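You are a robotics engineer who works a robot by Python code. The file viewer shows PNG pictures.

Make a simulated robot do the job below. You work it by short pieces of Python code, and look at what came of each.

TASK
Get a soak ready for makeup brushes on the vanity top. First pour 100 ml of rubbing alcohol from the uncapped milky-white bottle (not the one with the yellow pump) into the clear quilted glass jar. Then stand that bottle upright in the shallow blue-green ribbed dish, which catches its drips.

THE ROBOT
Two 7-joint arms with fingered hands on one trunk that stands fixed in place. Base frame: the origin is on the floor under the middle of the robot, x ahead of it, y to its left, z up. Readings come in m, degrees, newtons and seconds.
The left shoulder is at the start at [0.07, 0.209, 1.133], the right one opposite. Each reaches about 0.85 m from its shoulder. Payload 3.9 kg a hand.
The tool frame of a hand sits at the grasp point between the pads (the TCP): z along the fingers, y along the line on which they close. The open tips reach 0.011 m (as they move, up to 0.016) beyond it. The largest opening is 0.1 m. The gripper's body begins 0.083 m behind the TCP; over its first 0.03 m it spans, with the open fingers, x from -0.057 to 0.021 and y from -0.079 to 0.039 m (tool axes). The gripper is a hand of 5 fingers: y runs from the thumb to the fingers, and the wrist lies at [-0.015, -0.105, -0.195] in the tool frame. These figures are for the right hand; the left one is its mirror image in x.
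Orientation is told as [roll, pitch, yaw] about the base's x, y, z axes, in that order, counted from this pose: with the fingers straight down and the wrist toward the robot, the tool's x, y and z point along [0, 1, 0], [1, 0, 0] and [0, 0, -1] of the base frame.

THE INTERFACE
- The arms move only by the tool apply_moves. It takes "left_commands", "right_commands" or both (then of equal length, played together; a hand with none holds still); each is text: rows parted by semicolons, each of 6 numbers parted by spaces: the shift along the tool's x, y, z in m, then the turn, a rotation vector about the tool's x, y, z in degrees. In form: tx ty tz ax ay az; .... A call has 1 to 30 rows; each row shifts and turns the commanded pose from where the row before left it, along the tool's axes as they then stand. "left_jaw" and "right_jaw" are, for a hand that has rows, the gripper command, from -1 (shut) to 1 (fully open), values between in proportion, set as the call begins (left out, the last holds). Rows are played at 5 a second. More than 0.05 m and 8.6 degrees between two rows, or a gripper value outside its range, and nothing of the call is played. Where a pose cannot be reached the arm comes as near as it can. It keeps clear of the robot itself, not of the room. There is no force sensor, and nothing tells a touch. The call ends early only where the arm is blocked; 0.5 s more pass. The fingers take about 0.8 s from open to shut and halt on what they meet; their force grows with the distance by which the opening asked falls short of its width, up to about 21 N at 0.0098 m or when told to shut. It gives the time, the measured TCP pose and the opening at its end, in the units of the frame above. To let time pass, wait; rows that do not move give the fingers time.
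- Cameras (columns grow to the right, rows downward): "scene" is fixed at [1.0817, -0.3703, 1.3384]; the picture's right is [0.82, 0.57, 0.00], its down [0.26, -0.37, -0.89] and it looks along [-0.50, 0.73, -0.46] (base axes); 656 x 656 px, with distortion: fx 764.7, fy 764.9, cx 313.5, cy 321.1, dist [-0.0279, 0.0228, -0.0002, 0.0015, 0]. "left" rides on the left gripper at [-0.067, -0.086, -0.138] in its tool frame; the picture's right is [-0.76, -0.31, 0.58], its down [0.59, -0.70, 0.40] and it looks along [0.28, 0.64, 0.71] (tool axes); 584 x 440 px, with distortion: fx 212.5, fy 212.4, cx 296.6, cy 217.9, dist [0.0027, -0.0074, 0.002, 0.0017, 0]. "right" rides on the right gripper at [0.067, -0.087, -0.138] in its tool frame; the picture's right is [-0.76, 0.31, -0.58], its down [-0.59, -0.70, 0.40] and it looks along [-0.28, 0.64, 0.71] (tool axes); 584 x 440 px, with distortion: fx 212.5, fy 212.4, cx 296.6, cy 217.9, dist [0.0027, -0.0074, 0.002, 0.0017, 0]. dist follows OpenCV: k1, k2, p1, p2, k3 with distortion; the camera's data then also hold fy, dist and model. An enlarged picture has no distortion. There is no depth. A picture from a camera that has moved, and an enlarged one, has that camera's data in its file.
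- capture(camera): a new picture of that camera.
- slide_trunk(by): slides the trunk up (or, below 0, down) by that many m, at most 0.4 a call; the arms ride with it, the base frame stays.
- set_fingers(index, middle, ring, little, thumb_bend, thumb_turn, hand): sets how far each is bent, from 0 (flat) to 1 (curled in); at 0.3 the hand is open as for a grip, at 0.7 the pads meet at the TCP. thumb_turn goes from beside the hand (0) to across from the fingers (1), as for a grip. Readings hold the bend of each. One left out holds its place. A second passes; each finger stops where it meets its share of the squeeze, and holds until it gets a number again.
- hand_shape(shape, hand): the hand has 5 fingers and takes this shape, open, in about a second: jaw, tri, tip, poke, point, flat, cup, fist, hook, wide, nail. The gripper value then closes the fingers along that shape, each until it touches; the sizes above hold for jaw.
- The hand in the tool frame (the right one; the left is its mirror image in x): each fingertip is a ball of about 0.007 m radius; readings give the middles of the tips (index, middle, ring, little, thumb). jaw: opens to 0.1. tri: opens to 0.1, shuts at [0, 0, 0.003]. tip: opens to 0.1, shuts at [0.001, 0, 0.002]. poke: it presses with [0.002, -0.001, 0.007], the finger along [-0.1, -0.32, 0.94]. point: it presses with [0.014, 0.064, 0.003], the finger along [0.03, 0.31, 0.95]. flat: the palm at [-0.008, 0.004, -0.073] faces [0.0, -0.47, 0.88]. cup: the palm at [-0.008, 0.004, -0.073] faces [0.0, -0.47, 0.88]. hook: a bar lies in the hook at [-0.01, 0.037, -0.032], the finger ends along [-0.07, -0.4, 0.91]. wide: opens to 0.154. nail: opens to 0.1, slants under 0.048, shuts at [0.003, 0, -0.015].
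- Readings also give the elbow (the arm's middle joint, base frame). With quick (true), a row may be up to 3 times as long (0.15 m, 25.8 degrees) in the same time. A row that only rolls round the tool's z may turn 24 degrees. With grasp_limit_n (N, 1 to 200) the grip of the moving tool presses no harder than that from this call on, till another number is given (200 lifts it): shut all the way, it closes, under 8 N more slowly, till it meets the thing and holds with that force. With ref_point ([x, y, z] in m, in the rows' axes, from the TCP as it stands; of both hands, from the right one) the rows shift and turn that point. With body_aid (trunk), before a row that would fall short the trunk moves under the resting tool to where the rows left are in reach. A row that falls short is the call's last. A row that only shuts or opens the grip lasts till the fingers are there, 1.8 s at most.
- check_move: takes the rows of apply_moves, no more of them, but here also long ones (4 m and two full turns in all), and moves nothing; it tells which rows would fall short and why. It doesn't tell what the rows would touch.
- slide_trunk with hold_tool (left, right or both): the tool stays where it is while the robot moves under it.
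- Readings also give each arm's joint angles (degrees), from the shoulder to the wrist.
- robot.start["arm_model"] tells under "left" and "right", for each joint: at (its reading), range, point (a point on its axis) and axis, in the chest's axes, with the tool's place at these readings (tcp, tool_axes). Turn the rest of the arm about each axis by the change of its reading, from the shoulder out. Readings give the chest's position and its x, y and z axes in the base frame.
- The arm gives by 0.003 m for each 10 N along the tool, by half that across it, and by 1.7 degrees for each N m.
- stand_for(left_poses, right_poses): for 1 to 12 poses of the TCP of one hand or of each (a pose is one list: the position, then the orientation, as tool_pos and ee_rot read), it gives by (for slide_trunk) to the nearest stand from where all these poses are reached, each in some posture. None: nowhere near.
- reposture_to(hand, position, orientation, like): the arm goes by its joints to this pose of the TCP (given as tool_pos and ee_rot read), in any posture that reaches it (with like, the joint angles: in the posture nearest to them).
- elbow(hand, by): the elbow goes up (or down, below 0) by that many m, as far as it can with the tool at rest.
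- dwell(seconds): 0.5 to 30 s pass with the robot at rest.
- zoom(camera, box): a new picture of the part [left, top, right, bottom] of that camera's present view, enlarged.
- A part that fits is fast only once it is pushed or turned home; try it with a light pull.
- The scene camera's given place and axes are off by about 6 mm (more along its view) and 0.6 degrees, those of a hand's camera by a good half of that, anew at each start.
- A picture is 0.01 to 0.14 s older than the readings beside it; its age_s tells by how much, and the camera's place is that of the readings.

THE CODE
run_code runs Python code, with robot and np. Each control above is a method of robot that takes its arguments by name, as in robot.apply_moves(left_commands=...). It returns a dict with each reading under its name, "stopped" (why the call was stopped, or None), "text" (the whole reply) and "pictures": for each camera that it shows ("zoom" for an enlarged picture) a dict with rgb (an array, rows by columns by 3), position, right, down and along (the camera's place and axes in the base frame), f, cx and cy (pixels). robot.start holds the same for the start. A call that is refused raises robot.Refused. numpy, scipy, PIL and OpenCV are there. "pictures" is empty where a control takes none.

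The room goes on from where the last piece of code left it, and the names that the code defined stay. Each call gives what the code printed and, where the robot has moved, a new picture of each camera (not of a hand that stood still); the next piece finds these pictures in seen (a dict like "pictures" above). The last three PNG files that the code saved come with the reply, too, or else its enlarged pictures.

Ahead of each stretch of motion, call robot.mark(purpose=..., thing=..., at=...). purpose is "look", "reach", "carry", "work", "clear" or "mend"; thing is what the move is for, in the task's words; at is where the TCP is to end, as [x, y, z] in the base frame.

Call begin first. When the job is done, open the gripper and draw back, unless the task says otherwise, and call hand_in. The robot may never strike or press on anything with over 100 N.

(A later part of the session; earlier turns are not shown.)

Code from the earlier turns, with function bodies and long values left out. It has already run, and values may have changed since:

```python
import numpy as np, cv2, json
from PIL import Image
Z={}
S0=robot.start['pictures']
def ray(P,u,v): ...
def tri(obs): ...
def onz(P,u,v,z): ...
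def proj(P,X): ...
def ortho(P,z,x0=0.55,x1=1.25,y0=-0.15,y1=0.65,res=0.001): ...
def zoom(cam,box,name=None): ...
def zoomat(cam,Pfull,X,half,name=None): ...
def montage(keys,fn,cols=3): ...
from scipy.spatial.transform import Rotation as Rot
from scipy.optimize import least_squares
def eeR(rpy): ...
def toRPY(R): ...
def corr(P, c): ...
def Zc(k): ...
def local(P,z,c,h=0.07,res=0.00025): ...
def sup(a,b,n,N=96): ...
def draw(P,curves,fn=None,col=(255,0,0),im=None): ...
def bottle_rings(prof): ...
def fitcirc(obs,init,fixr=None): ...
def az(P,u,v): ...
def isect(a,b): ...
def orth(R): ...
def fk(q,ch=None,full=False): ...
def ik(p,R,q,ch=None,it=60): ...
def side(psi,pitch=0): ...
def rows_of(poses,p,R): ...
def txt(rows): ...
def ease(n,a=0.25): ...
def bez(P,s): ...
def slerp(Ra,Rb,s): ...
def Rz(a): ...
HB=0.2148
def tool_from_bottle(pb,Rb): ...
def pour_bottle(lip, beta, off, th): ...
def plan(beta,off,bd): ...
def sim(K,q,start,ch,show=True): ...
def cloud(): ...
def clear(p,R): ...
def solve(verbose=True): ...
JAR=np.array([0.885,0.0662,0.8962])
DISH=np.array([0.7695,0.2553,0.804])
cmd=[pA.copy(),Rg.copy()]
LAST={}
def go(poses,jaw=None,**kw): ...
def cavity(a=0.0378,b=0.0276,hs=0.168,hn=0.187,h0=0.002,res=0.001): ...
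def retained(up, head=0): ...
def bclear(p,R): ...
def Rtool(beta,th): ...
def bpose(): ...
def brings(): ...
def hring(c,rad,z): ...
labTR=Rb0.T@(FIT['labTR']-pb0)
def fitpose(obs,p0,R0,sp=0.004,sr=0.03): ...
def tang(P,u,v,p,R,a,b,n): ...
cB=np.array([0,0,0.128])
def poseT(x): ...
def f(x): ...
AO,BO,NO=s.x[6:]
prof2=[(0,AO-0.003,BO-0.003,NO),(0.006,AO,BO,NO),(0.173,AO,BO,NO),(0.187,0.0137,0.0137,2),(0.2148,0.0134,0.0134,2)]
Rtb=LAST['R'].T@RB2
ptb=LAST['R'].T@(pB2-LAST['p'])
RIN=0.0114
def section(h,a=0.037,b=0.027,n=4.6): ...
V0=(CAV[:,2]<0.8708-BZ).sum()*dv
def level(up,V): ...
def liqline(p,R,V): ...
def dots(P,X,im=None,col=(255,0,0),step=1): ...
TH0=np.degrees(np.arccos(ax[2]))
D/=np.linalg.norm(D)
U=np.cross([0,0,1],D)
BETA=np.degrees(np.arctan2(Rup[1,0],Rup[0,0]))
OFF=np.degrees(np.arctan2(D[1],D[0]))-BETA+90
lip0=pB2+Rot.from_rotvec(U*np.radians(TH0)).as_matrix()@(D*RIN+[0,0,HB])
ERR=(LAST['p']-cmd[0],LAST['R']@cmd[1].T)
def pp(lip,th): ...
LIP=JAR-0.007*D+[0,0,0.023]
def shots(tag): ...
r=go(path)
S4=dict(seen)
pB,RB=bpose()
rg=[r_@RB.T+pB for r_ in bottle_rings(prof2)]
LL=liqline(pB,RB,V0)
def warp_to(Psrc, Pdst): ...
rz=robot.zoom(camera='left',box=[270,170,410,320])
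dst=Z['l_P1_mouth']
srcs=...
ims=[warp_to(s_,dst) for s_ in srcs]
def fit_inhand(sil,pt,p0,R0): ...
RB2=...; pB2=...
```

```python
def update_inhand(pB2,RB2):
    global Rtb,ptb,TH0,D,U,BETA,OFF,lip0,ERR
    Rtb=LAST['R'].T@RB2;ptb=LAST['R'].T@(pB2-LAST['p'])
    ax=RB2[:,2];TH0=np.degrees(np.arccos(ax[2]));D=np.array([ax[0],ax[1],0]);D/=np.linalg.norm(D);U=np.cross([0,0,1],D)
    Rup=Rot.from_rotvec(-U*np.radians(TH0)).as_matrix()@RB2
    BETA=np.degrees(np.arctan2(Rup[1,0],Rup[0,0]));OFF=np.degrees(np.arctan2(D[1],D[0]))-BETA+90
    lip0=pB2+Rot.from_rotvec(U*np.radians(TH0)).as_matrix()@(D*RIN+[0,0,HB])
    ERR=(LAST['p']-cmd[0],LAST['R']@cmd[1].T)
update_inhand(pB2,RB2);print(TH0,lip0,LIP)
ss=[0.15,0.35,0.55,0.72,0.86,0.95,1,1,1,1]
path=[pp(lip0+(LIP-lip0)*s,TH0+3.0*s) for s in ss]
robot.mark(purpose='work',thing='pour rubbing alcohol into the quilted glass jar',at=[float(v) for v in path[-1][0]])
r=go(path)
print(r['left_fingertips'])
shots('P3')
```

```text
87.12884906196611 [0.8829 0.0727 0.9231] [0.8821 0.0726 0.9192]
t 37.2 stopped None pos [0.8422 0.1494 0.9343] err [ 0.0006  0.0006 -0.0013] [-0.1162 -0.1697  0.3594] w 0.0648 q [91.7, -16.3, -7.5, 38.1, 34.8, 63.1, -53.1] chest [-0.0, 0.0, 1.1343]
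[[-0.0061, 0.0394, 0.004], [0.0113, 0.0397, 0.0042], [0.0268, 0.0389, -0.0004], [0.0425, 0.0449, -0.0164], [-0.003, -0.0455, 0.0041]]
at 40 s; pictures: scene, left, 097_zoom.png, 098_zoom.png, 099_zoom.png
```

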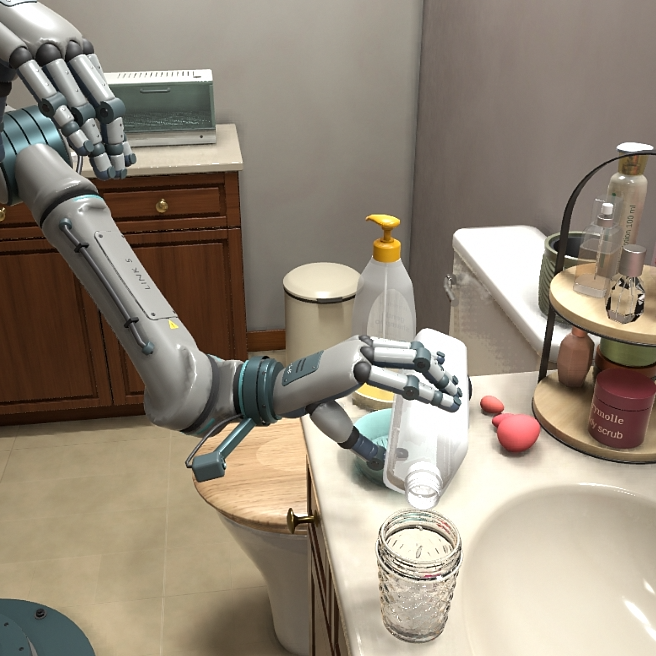

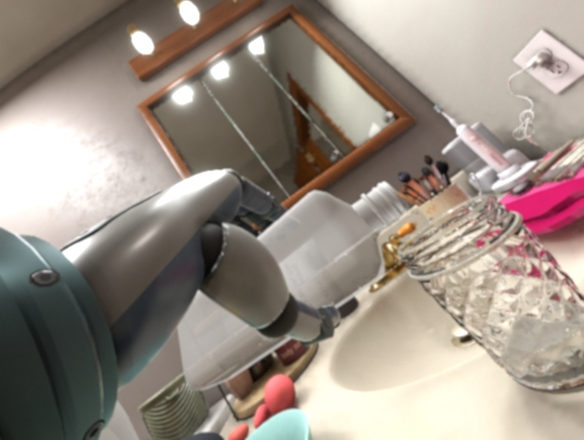

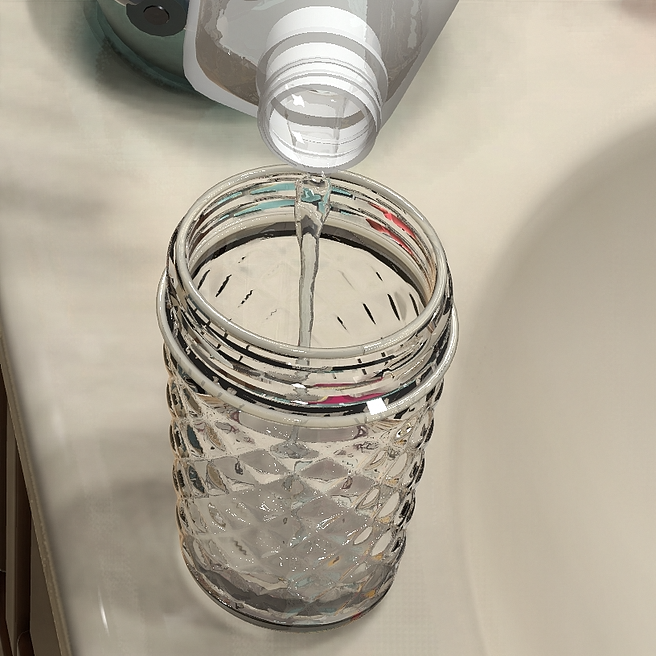

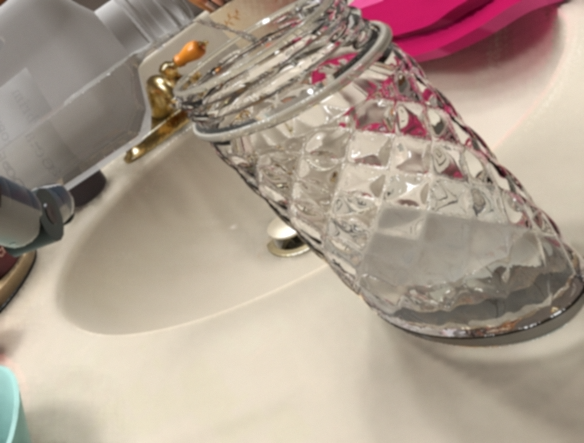

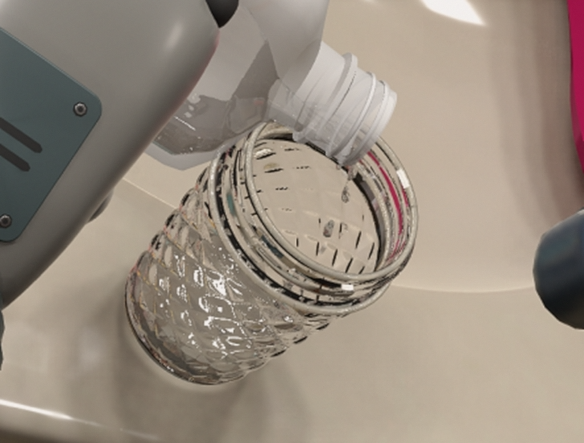

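```python
S5=dict(seen)
def jr_out(z): return np.interp(z,[0.80,0.806,0.835,0.865],[0.0268,0.028,0.031,0.033])
def front(P,z,rad):
    X=hring(JAR,rad,z);d=np.array(P['position'])[:2]-JAR[:2];a0=np.arctan2(d[1],d[0])
    t=a0+np.linspace(-1.4,1.4,40);return np.c_[JAR[0]+rad*np.cos(t),JAR[1]+rad*np.sin(t),np.full(40,z)]
def ticks(k,zs=np.arange(0.80,0.861,0.01)):
    P=Zc(k);im=P['rgb'].copy()
    for z in zs:
        X=front(P,z,jr_out(z));uv=proj(P,X)
        for u,v in uv[::3]: cv2.circle(im,(int(u),int(v)),1,(255,0,0),-1)
        cv2.putText(im,'%d'%round((z-0.8)*1000),(int(uv[20,0])+3,int(uv[20,1])),0,0.4,(0,0,255),1)
    return im
def unwrap(k,z0=0.795,z1=0.875,res=0.0002,half=1.1):
    P=Zc(k);d=np.array(P['position'])[:2]-JAR[:2];a0=np.arctan2(d[1],d[0])
    zs=np.arange(z1,z0,-res);ts=a0+np.arange(-half,half,res/0.03)
    Zz,T=np.meshgrid(zs,ts,indexing='ij');rr=jr_out(Zz)
    X=np.stack([JAR[0]+rr*np.cos(T),JAR[1]+rr*np.sin(T),Zz],-1).reshape(-1,3)
    uv=proj(P,X).astype(np.float32).reshape(Zz.shape+(2,))
    im=cv2.remap(np.ascontiguousarray(P['rgb']),uv[...,0],uv[...,1],cv2.INTER_CUBIC)
    for z in np.arange(0.80,z1,0.01):
        y=int((z1-z)/res);cv2.line(im,(0,y),(12,y),(255,0,0),1);cv2.line(im,(im.shape[1]-12,y),(im.shape[1],y),(255,0,0),1);cv2.putText(im,'%d'%round((z-0.8)*1000),(14,y+4),0,0.4,(0,0,255),1)
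    return im
def jarshots(tag):
    zoom('left',[424,260,584,410],'l_J'+tag)
    zoom('scene',[355,505,495,645],'s_J'+tag)
    zoomat('right',S0['right'],JAR-[0,0,0.045],28,'r_J'+tag)
jarshots('4')
Image.fromarray(np.vstack([np.hstack([unwrap(k) for k in ['l_P2_jar','s_jar0','r_jar0']]),np.hstack([unwrap(k) for k in ['l_J4','s_J4','r_J4']])])).save('m1.png')
Image.fromarray(np.hstack([Z['s_J4']['rgb'],np.pad(Z['l_J4']['rgb'],((0,213),(0,0),(0,0)))])).save('m2.png')
```

```text
at 45 s; pictures: m1.png, m2.png
```

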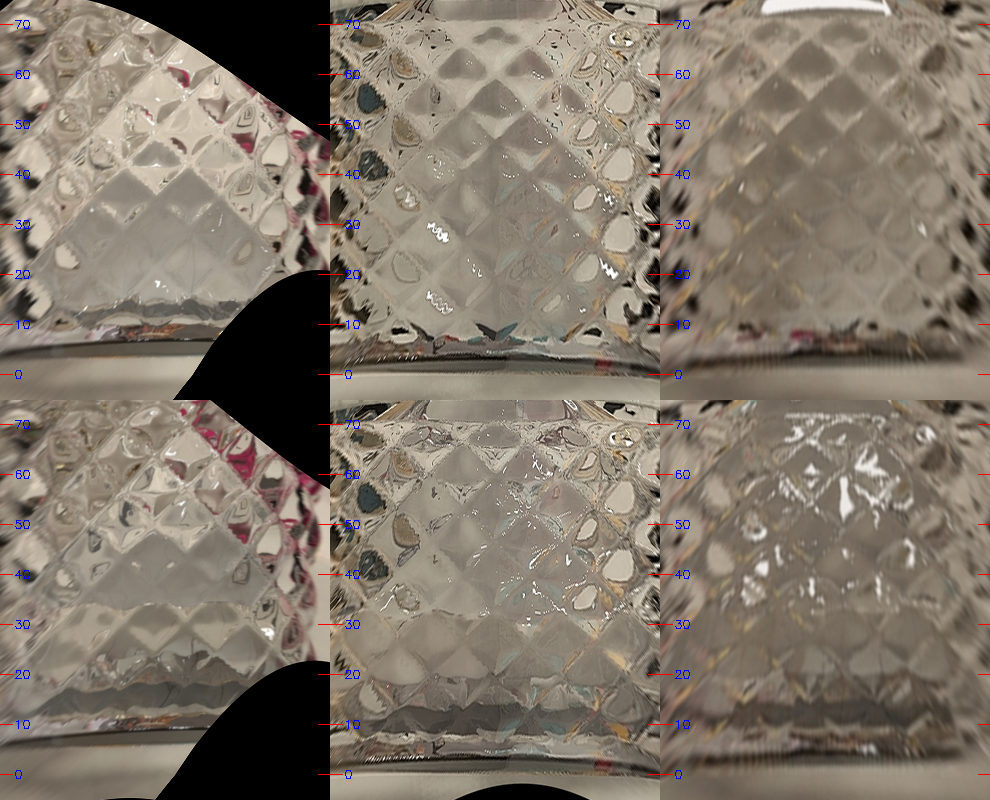

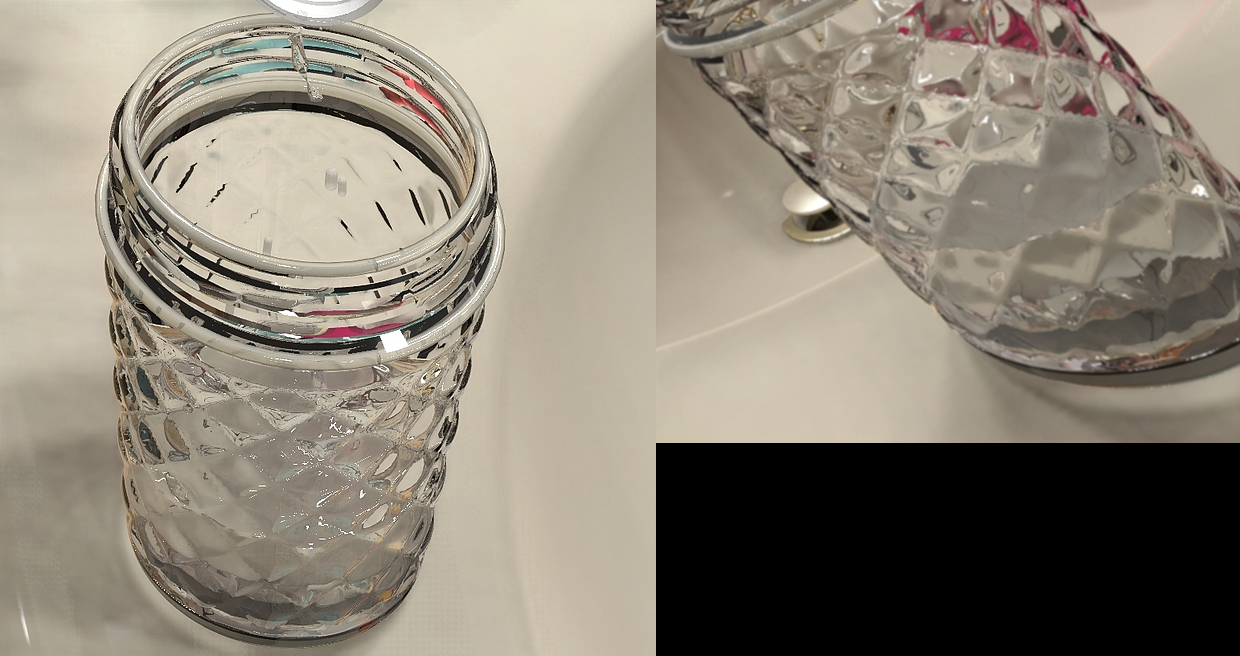

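```python
pB,RB=bpose();print('tilt',np.degrees(np.arccos(RB[2,2])),'model poured',V0-retained(RB[2]))
zoom('left',[270,170,410,320],'l_P4_top')
zoom('left',[150,290,290,400],'l_P4_base')
zoomat('right',S0['right'],pB+RB@[0,0,0.03],28,'r_P4_base')
zoom('scene',[372,400,482,510],'s_P4_b')
rg=[r_@RB.T+pB for r_ in bottle_rings(prof2)]
LL=liqline(pB,RB,V0-55)
ks=['l_P4_top','l_P4_base','r_P4_base']
Image.fromarray(np.vstack([np.hstack([Z[k]['rgb'] for k in ks]),np.hstack([dots(Zc(k),LL,draw(Zc(k),rg,col=(0,160,255)),step=5) for k in ks])])).save('m1.png')
Image.fromarray(np.hstack([Z['s_P4_b']['rgb'],dots(Zc('s_P4_b'),LL,draw(Zc('s_P4_b'),rg,col=(0,160,255)),step=3)])).save('m2.png')
# jar: resample on the vertical plane through its axis
def axial(k,res=0.00015):
    P=Zc(k);d=np.array(P['position'])[:2]-JAR[:2];dist=np.linalg.norm(d);d/=dist;e=np.array([-d[1],d[0]])
    zs=np.arange(0.905,0.785,-res);ts=np.arange(-0.042,0.042,res);Zz,T=np.meshgrid(zs,ts,indexing='ij')
    X=np.stack([JAR[0]+T*e[0],JAR[1]+T*e[1],Zz],-1).reshape(-1,3)
    uv=proj(P,X).astype(np.float32).reshape(Zz.shape+(2,))
    im=cv2.remap(np.ascontiguousarray(P['rgb']),uv[...,0],uv[...,1],cv2.INTER_CUBIC)
    for z in np.arange(0.80,0.9,0.01):
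        y=int((0.905-z)/res);cv2.putText(im,'%d'%round((z-0.8)*1000),(0,y+4),0,0.4,(0,0,255),1)
        for t in (-0.035,-0.03,-0.025,0.025,0.03,0.035): cv2.circle(im,(int((t+0.042)/res),y),2,(255,0,0),-1)
    return im
Image.fromarray(np.hstack([axial('s_jar0'),axial('l_P3')])).save('m3.png')
```

```text
tilt 90.19377461188334 model poured 48.625664
at 50 s; pictures: m1.png, m2.png, m3.png
```

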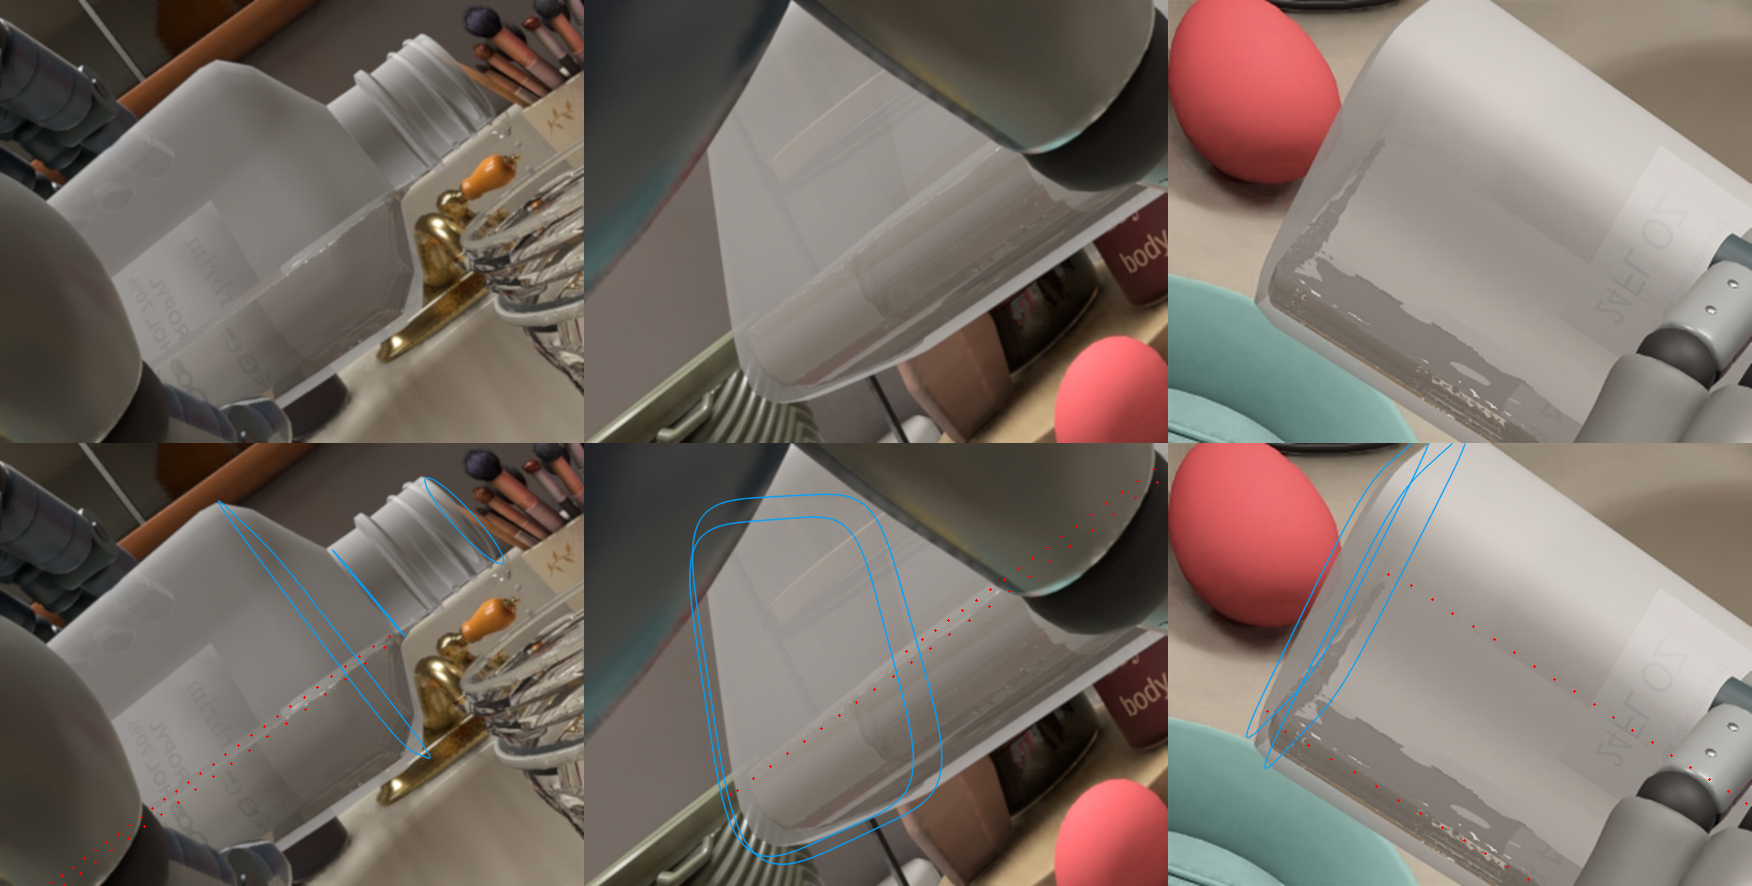

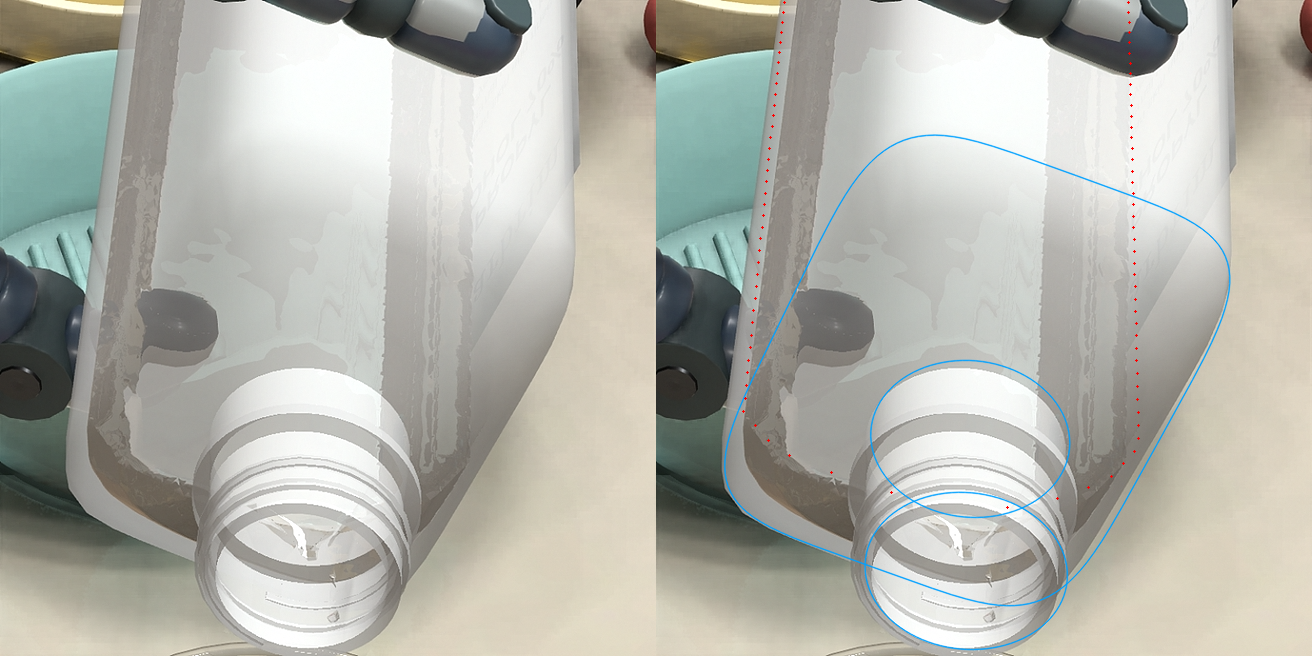

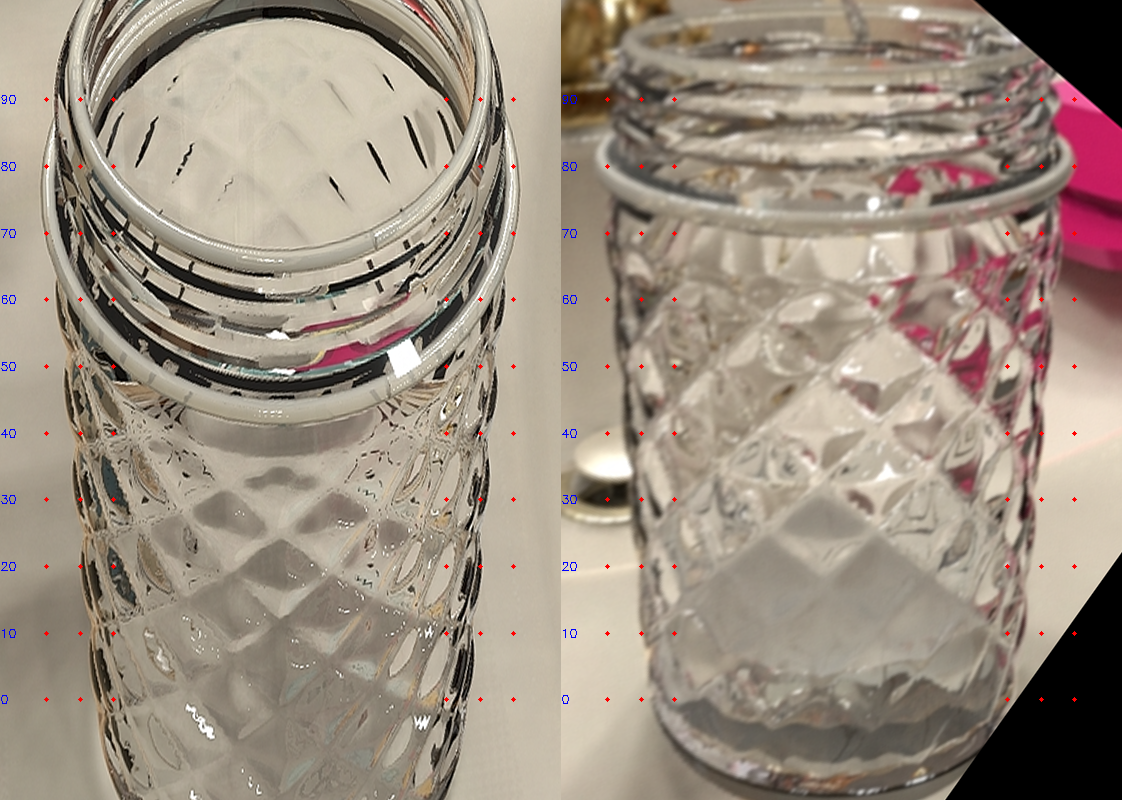

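```python
zoom('scene',[355,505,495,645],'s_J5');zoom('left',[424,260,584,410],'l_J5')
THc=TH0+3.0
ss=[0.2,0.45,0.7,0.9,1,1,1,1,1,1]
path=[pp(LIP,THc+2.0*s) for s in ss]
robot.mark(purpose='work',thing='pour rubbing alcohol into the quilted glass jar',at=[float(v) for v in path[-1][0]])
r=go(path);THc+=2.0
print(r['left_fingertips'])
jarshots('6')
pB,RB=bpose();print('tilt',np.degrees(np.arccos(RB[2,2])),'model poured',V0-retained(RB[2]))
Image.fromarray(np.vstack([np.hstack([unwrap(k) for k in ['l_J5','s_J5','r_J4']]),np.hstack([unwrap(k) for k in ['l_J6','s_J6','r_J6']])])).save('m1.png')
Image.fromarray(np.hstack([Z['s_J6']['rgb'],np.pad(Z['r_J6']['rgb'],((0,213),(0,0),(0,0)))])).save('m2.png')
```

```text
t 56.9 stopped None pos [0.842  0.1485 0.9365] err [ 0.0002  0.0002 -0.0021] [-0.0761  0.0205  0.3143] w 0.0648 q [93.1, -15.1, -3.5, 39.2, 31.5, 63.8, -56.5] chest [0.0017, 0.0007, 1.1328]
[[-0.0061, 0.0394, 0.004], [0.0113, 0.0397, 0.0042], [0.0268, 0.0389, -0.0004], [0.0425, 0.0449, -0.0164], [-0.003, -0.0455, 0.0041]]
tilt 92.31245177933955 model poured 94.44761600000001
at 60 s; pictures: scene, left, m1.png, m2.png
```

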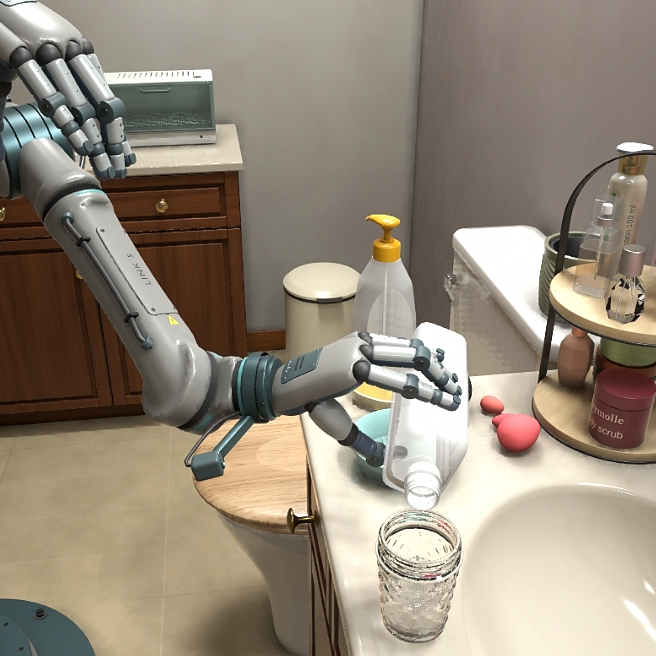

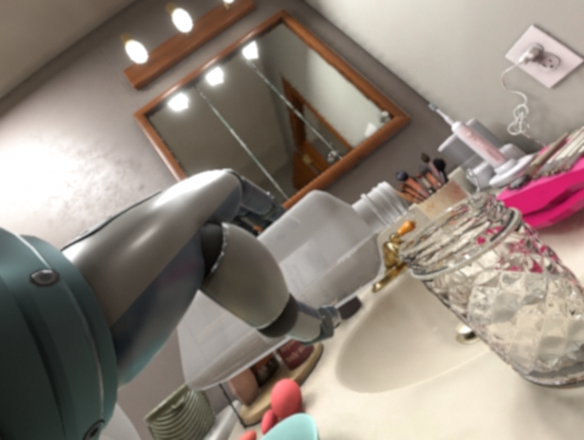

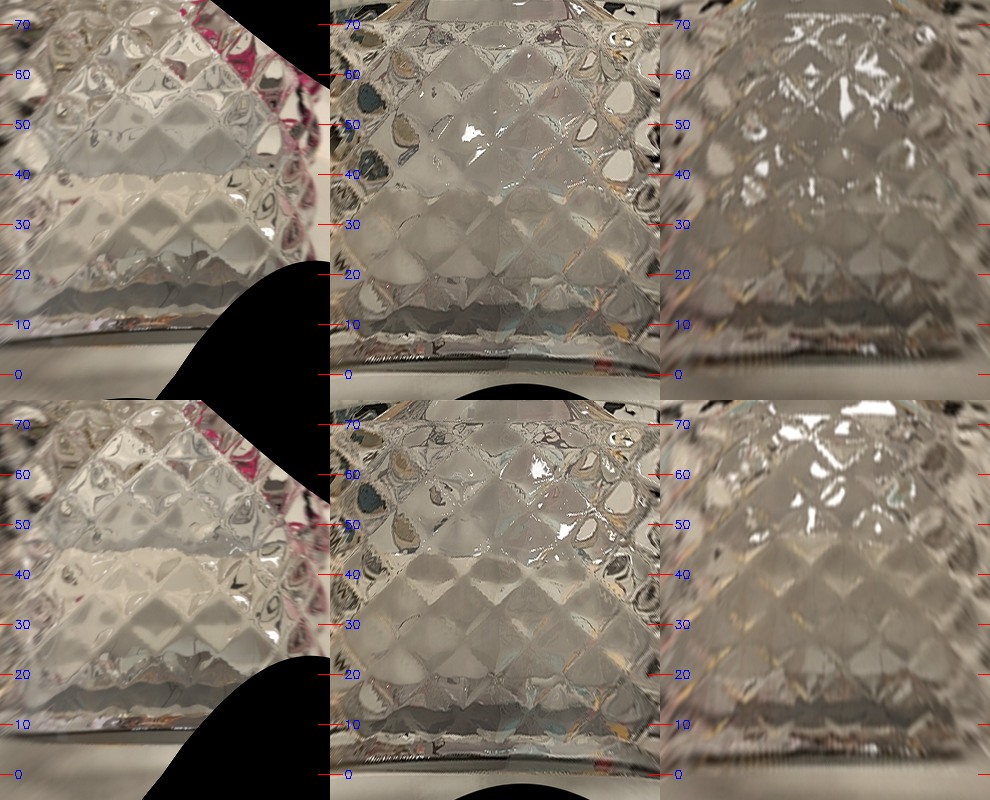

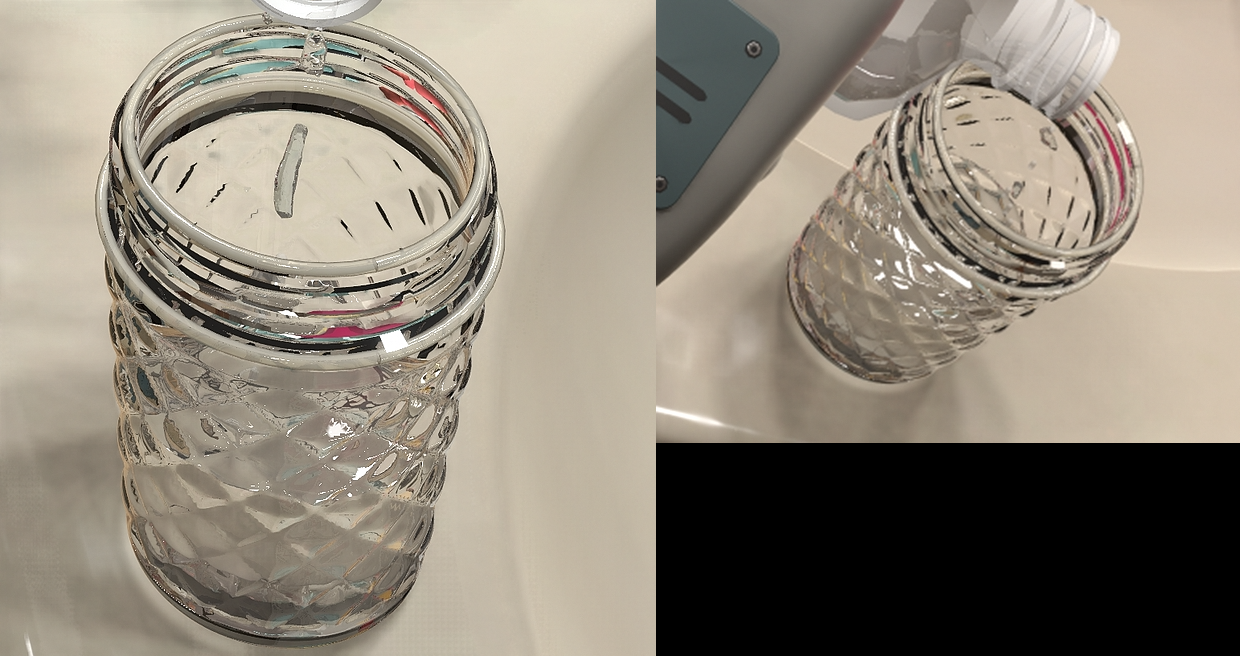

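```python
zoom('scene',[355,505,495,645],'s_J7a')
ss=[0.2,0.5,0.78,0.94,1,1]
path=[pp(LIP+np.array([0,0,0.008])*s,THc-9*s) for s in ss]
robot.mark(purpose='work',thing='pour rubbing alcohol into the quilted glass jar',at=[float(v) for v in path[-1][0]])
r=go(path);THc-=9
print(r['left_fingertips'])
jarshots('7')
Image.fromarray(np.hstack([unwrap(k) for k in ['s_J7a','l_J7','s_J7','r_J7']])).save('m1.png')
Image.fromarray(np.hstack([Z['s_J7']['rgb'],np.pad(Z['r_J7']['rgb'],((0,213),(0,0),(0,0)))])).save('m2.png')
```

```text
t 65.4 stopped None pos [0.8419 0.1498 0.9324] err [ 0.0008 -0.0001 -0.0005] [ 0.0408 -0.2349  0.358 ] w 0.0648 q [91.5, -14.4, -2.6, 38.1, 30.3, 65.8, -48.6] chest [0.0017, 0.0007, 1.1328]
[[-0.0061, 0.0394, 0.004], [0.0113, 0.0397, 0.0042], [0.0268, 0.0389, -0.0004], [0.0425, 0.0449, -0.0164], [-0.003, -0.0455, 0.0041]]
at 67 s; pictures: scene, left, m1.png, m2.png
```

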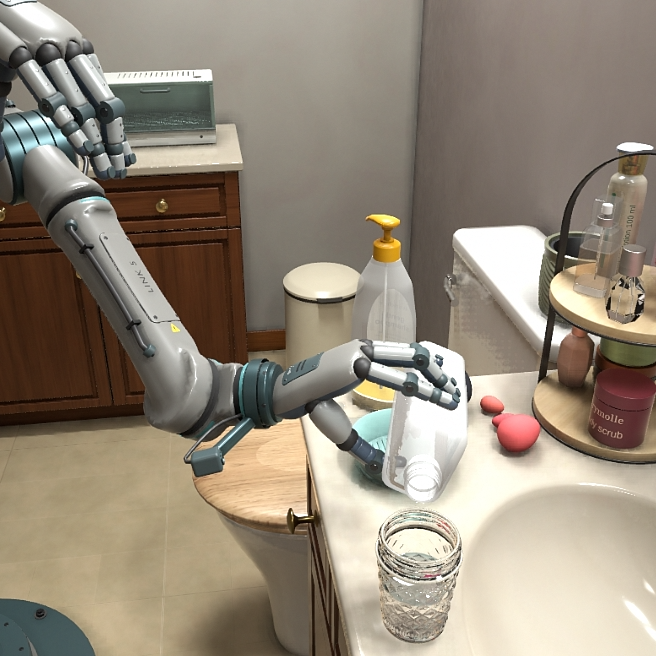

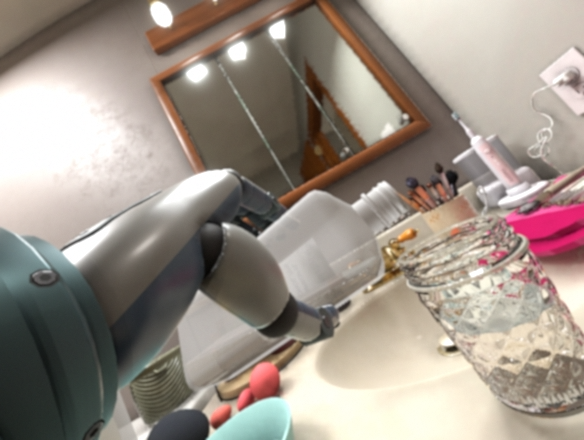

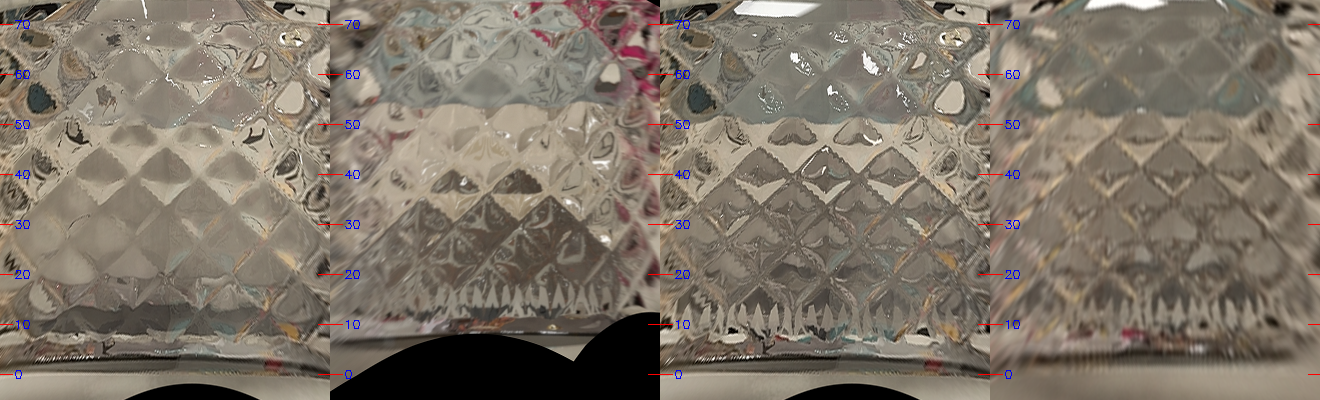

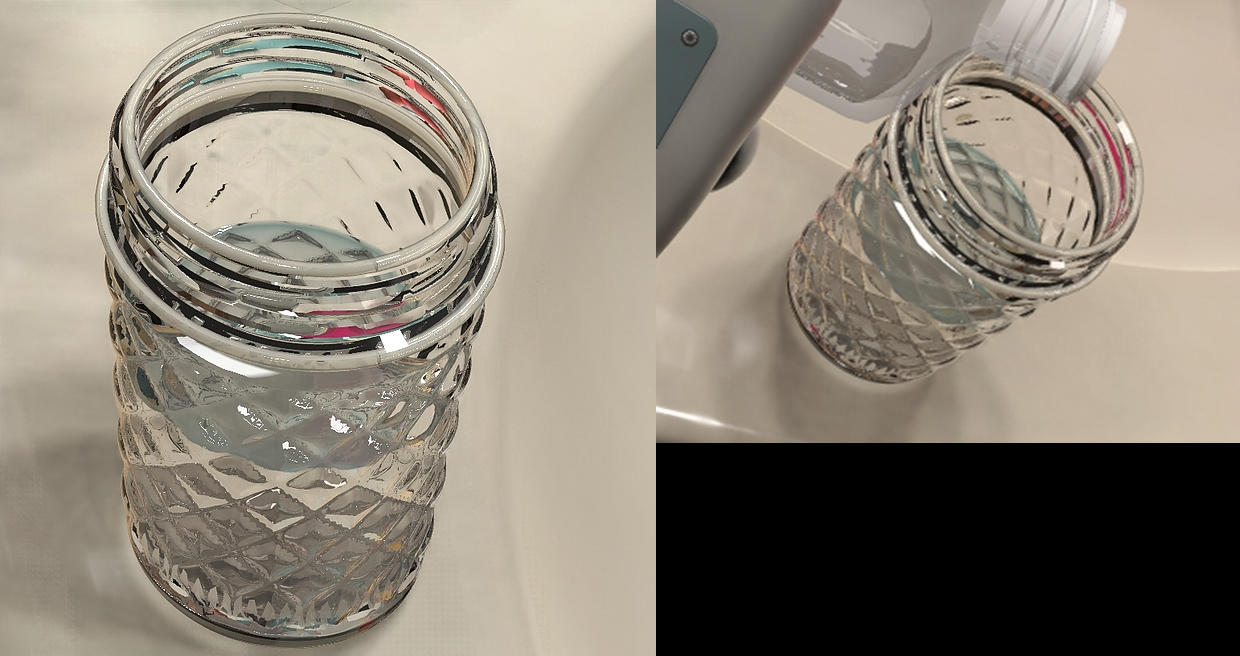

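```python
S7=dict(seen)
pB,RB=bpose()
zoom('left',[270,170,410,320],'l_P8_top')
zoom('left',[150,290,290,400],'l_P8_base')
zoomat('right',S0['right'],pB+RB@[0,0,0.03],28,'r_P8_base')
zoomat('right',S0['right'],pB+RB@[0,0,0.175],28,'r_P8_top')
zoom('scene',[372,400,482,510],'s_P8_b')
jarshots('8')
rg=[r_@RB.T+pB for r_ in bottle_rings(prof2)]
LL=liqline(pB,RB,V0-100)
ks=['l_P8_top','l_P8_base','r_P8_base','r_P8_top']
ims=[dots(Zc(k),LL,draw(Zc(k),rg,col=(0,160,255)),step=5) for k in ks]
Image.fromarray(np.vstack([np.hstack(ims[:2]),np.hstack(ims[2:])])).save('m1.png')
Image.fromarray(np.hstack([Z['s_P8_b']['rgb'],dots(Zc('s_P8_b'),LL,draw(Zc('s_P8_b'),rg,col=(0,160,255)),step=3)])).save('m2.png')
ring=hring(JAR,0.029,0.8497)
Image.fromarray(np.hstack([dots(Zc('s_J8'),ring),np.pad(dots(Zc('r_J8'),ring),((0,213),(0,0),(0,0)))])).save('m3.png')
```

```text
at 67 s; pictures: m1.png, m2.png, m3.png
```

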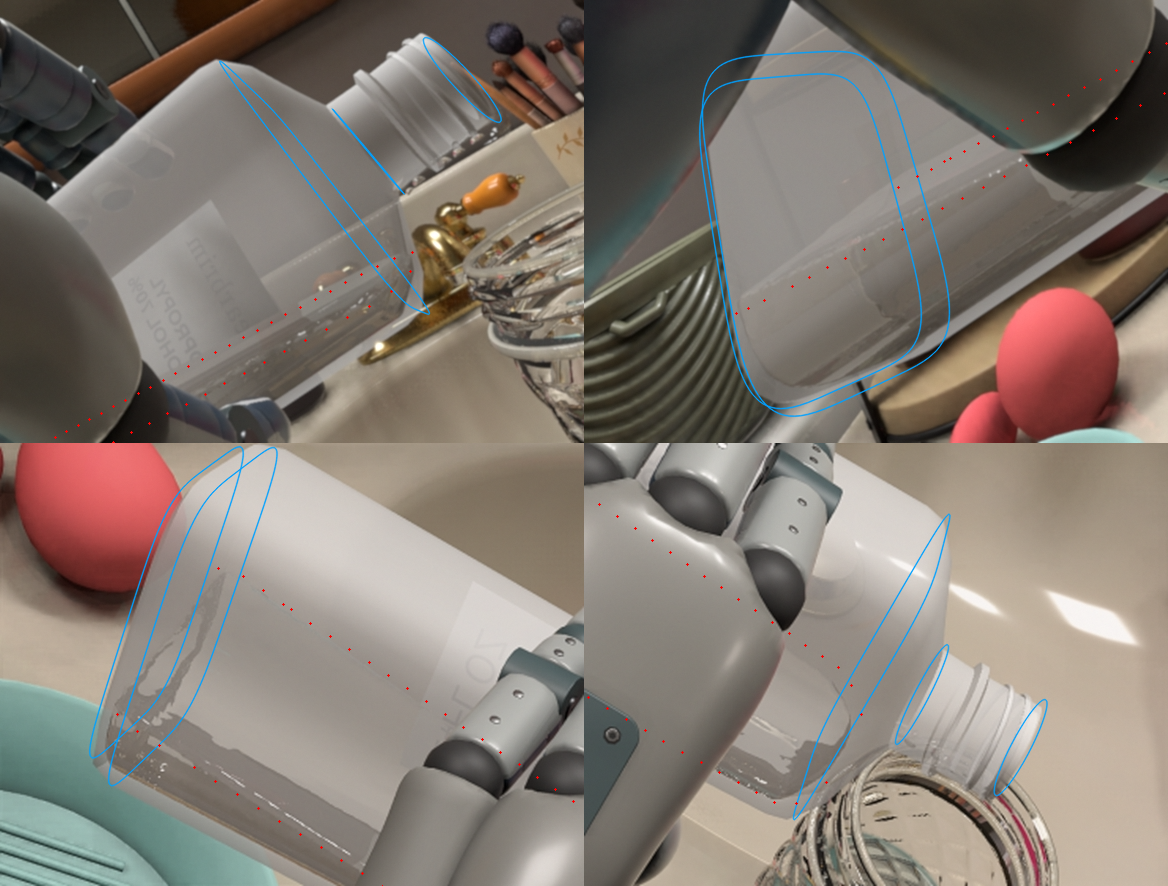

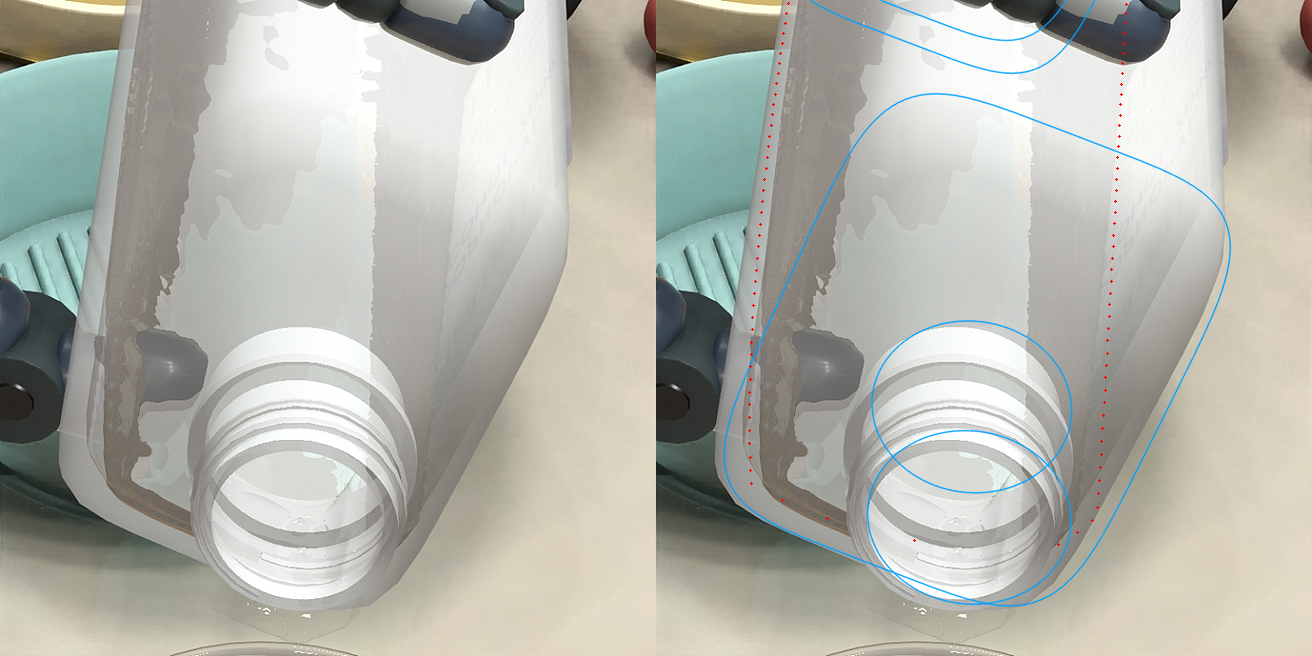

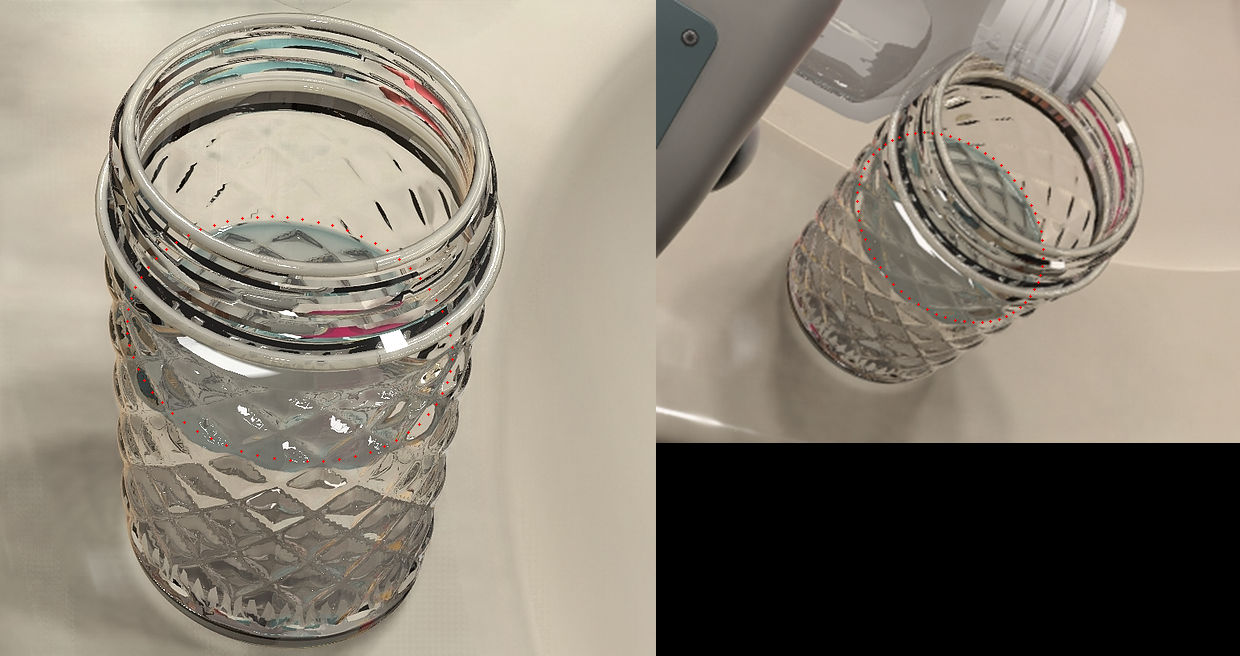

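```python
update_inhand(*bpose());print(TH0,BETA,OFF)
def tb(pb,Rb):
    p,R=tool_from_bottle(pb,Rb);return p-ERR[0],ERR[1].T@R
for bd in [20,25,30,35]:
    p,R=tb(DISH,Rz(bd));print(bd,p,clear(p,R),min(clear(p-s*R[:,2],R)['pump'] for s in np.arange(0,0.13,0.01)))
BD=30
pD,RD=tb(DISH+[0,0,0.045],Rz(BD))
path=[]
for s in ease(20,0.3):
    th=TH0*(1-s);be=BETA+(BD-BETA)*s
    Rb=Rot.from_rotvec(U*np.radians(th)).as_matrix()@Rz(be)
    R=ERR[1].T@Rb@Rtb.T
    p=bez([cmd[0],cmd[0]+[-0.008,0.02,0.05],pD+[0.02,-0.03,0.035],pD],s)
    path.append((p,R))
for p,R in path:
    c=clear(p,R);b=bclear(p,R);print(p,[c[k] for k in ['pump','jar','dish','righthand']],[b[k] for k in ['pump','sponge','dish','jar','minz']])
pF,RF=tb(DISH,Rz(BD))
print(robot.check_move(left_commands=txt(rows_of(path+[(pF,RF),(pF-0.11*RF[:,2],RF)],*cmd)))['text'])
```

```text
83.30688820329338 7.573957374796167 18.315863505851894
20 [0.7645 0.2562 0.9325] {'pump': 0.011, 'sponge': 0.064, 'tray': 0.136, 'jar': 0.131, 'dish': 0.05, 'righthand': 0.186} 0.006
25 [0.7644 0.2558 0.9325] {'pump': 0.015, 'sponge': 0.067, 'tray': 0.141, 'jar': 0.128, 'dish': 0.05, 'righthand': 0.18} 0.011
30 [0.7644 0.2555 0.9325] {'pump': 0.018, 'sponge': 0.071, 'tray': 0.145, 'jar': 0.127, 'dish': 0.05, 'righthand': 0.176} 0.014
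35 [0.7644 0.2551 0.9325] {'pump': 0.019, 'sponge': 0.073, 'tray': 0.15, 'jar': 0.125, 'dish': 0.05, 'righthand': 0.174} 0.017
[0.8408 0.1507 0.9348] [0.157, 0.048, 0.076, 0.193] [0.087, 0.11, 0.05, 0.012, 0.874]
[0.84   0.1523 0.9384] [0.154, 0.048, 0.078, 0.192] [0.085, 0.11, 0.05, 0.016, 0.873]
[0.8387 0.1548 0.9434] [0.149, 0.049, 0.081, 0.192] [0.082, 0.11, 0.05, 0.021, 0.872]
[0.8367 0.1583 0.9497] [0.143, 0.051, 0.085, 0.192] [0.078, 0.11, 0.049, 0.03, 0.871]
[0.8336 0.1633 0.957 ] [0.135, 0.053, 0.09, 0.19] [0.072, 0.11, 0.048, 0.042, 0.87]
[0.8293 0.1696 0.9647] [0.124, 0.057, 0.095, 0.181] [0.066, 0.109, 0.047, 0.056, 0.869]
[0.8244 0.1764 0.9717] [0.113, 0.063, 0.1, 0.172] [0.06, 0.106, 0.046, 0.071, 0.867]
[0.819  0.1836 0.9778] [0.102, 0.07, 0.105, 0.163] [0.055, 0.102, 0.045, 0.084, 0.866]
[0.8133 0.1911 0.9829] [0.09, 0.078, 0.11, 0.156] [0.05, 0.097, 0.044, 0.097, 0.865]
[0.8073 0.1989 0.9871] [0.079, 0.087, 0.115, 0.149] [0.047, 0.09, 0.043, 0.109, 0.864]
[0.8011 0.2068 0.9902] [0.068, 0.095, 0.119, 0.144] [0.044, 0.084, 0.043, 0.119, 0.862]
[0.7949 0.2148 0.9921] [0.057, 0.104, 0.119, 0.139] [0.042, 0.079, 0.042, 0.128, 0.861]
[0.7887 0.2226 0.9928] [0.048, 0.112, 0.118, 0.136] [0.041, 0.073, 0.041, 0.136, 0.86]
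[0.7828 0.2303 0.9922] [0.039, 0.12, 0.116, 0.133] [0.041, 0.069, 0.039, 0.142, 0.858]
[0.7772 0.2377 0.9902] [0.032, 0.127, 0.114, 0.133] [0.043, 0.066, 0.037, 0.147, 0.856]
[0.7726 0.2439 0.9873] [0.027, 0.133, 0.111, 0.134] [0.045, 0.064, 0.034, 0.149, 0.854]
[0.7692 0.2486 0.9841] [0.025, 0.138, 0.106, 0.135] [0.047, 0.064, 0.032, 0.149, 0.853]
[0.7668 0.252  0.9812] [0.022, 0.141, 0.1, 0.137] [0.05, 0.064, 0.029, 0.149, 0.851]
[0.7652 0.2543 0.9789] [0.02, 0.143, 0.096, 0.139] [0.051, 0.065, 0.027, 0.149, 0.85]
[0.7644 0.2555 0.9775] [0.019, 0.144, 0.094, 0.139] [0.052, 0.066, 0.025, 0.148, 0.849]
every row is in reach
left fingertips at the last pose, as now bent (base frame): [[0.651, 0.258, 0.94], [0.651, 0.259, 0.923], [0.648, 0.258, 0.907], [0.63, 0.259, 0.891], [0.679, 0.178, 0.932]]
at 67 s; pictures: scene
```

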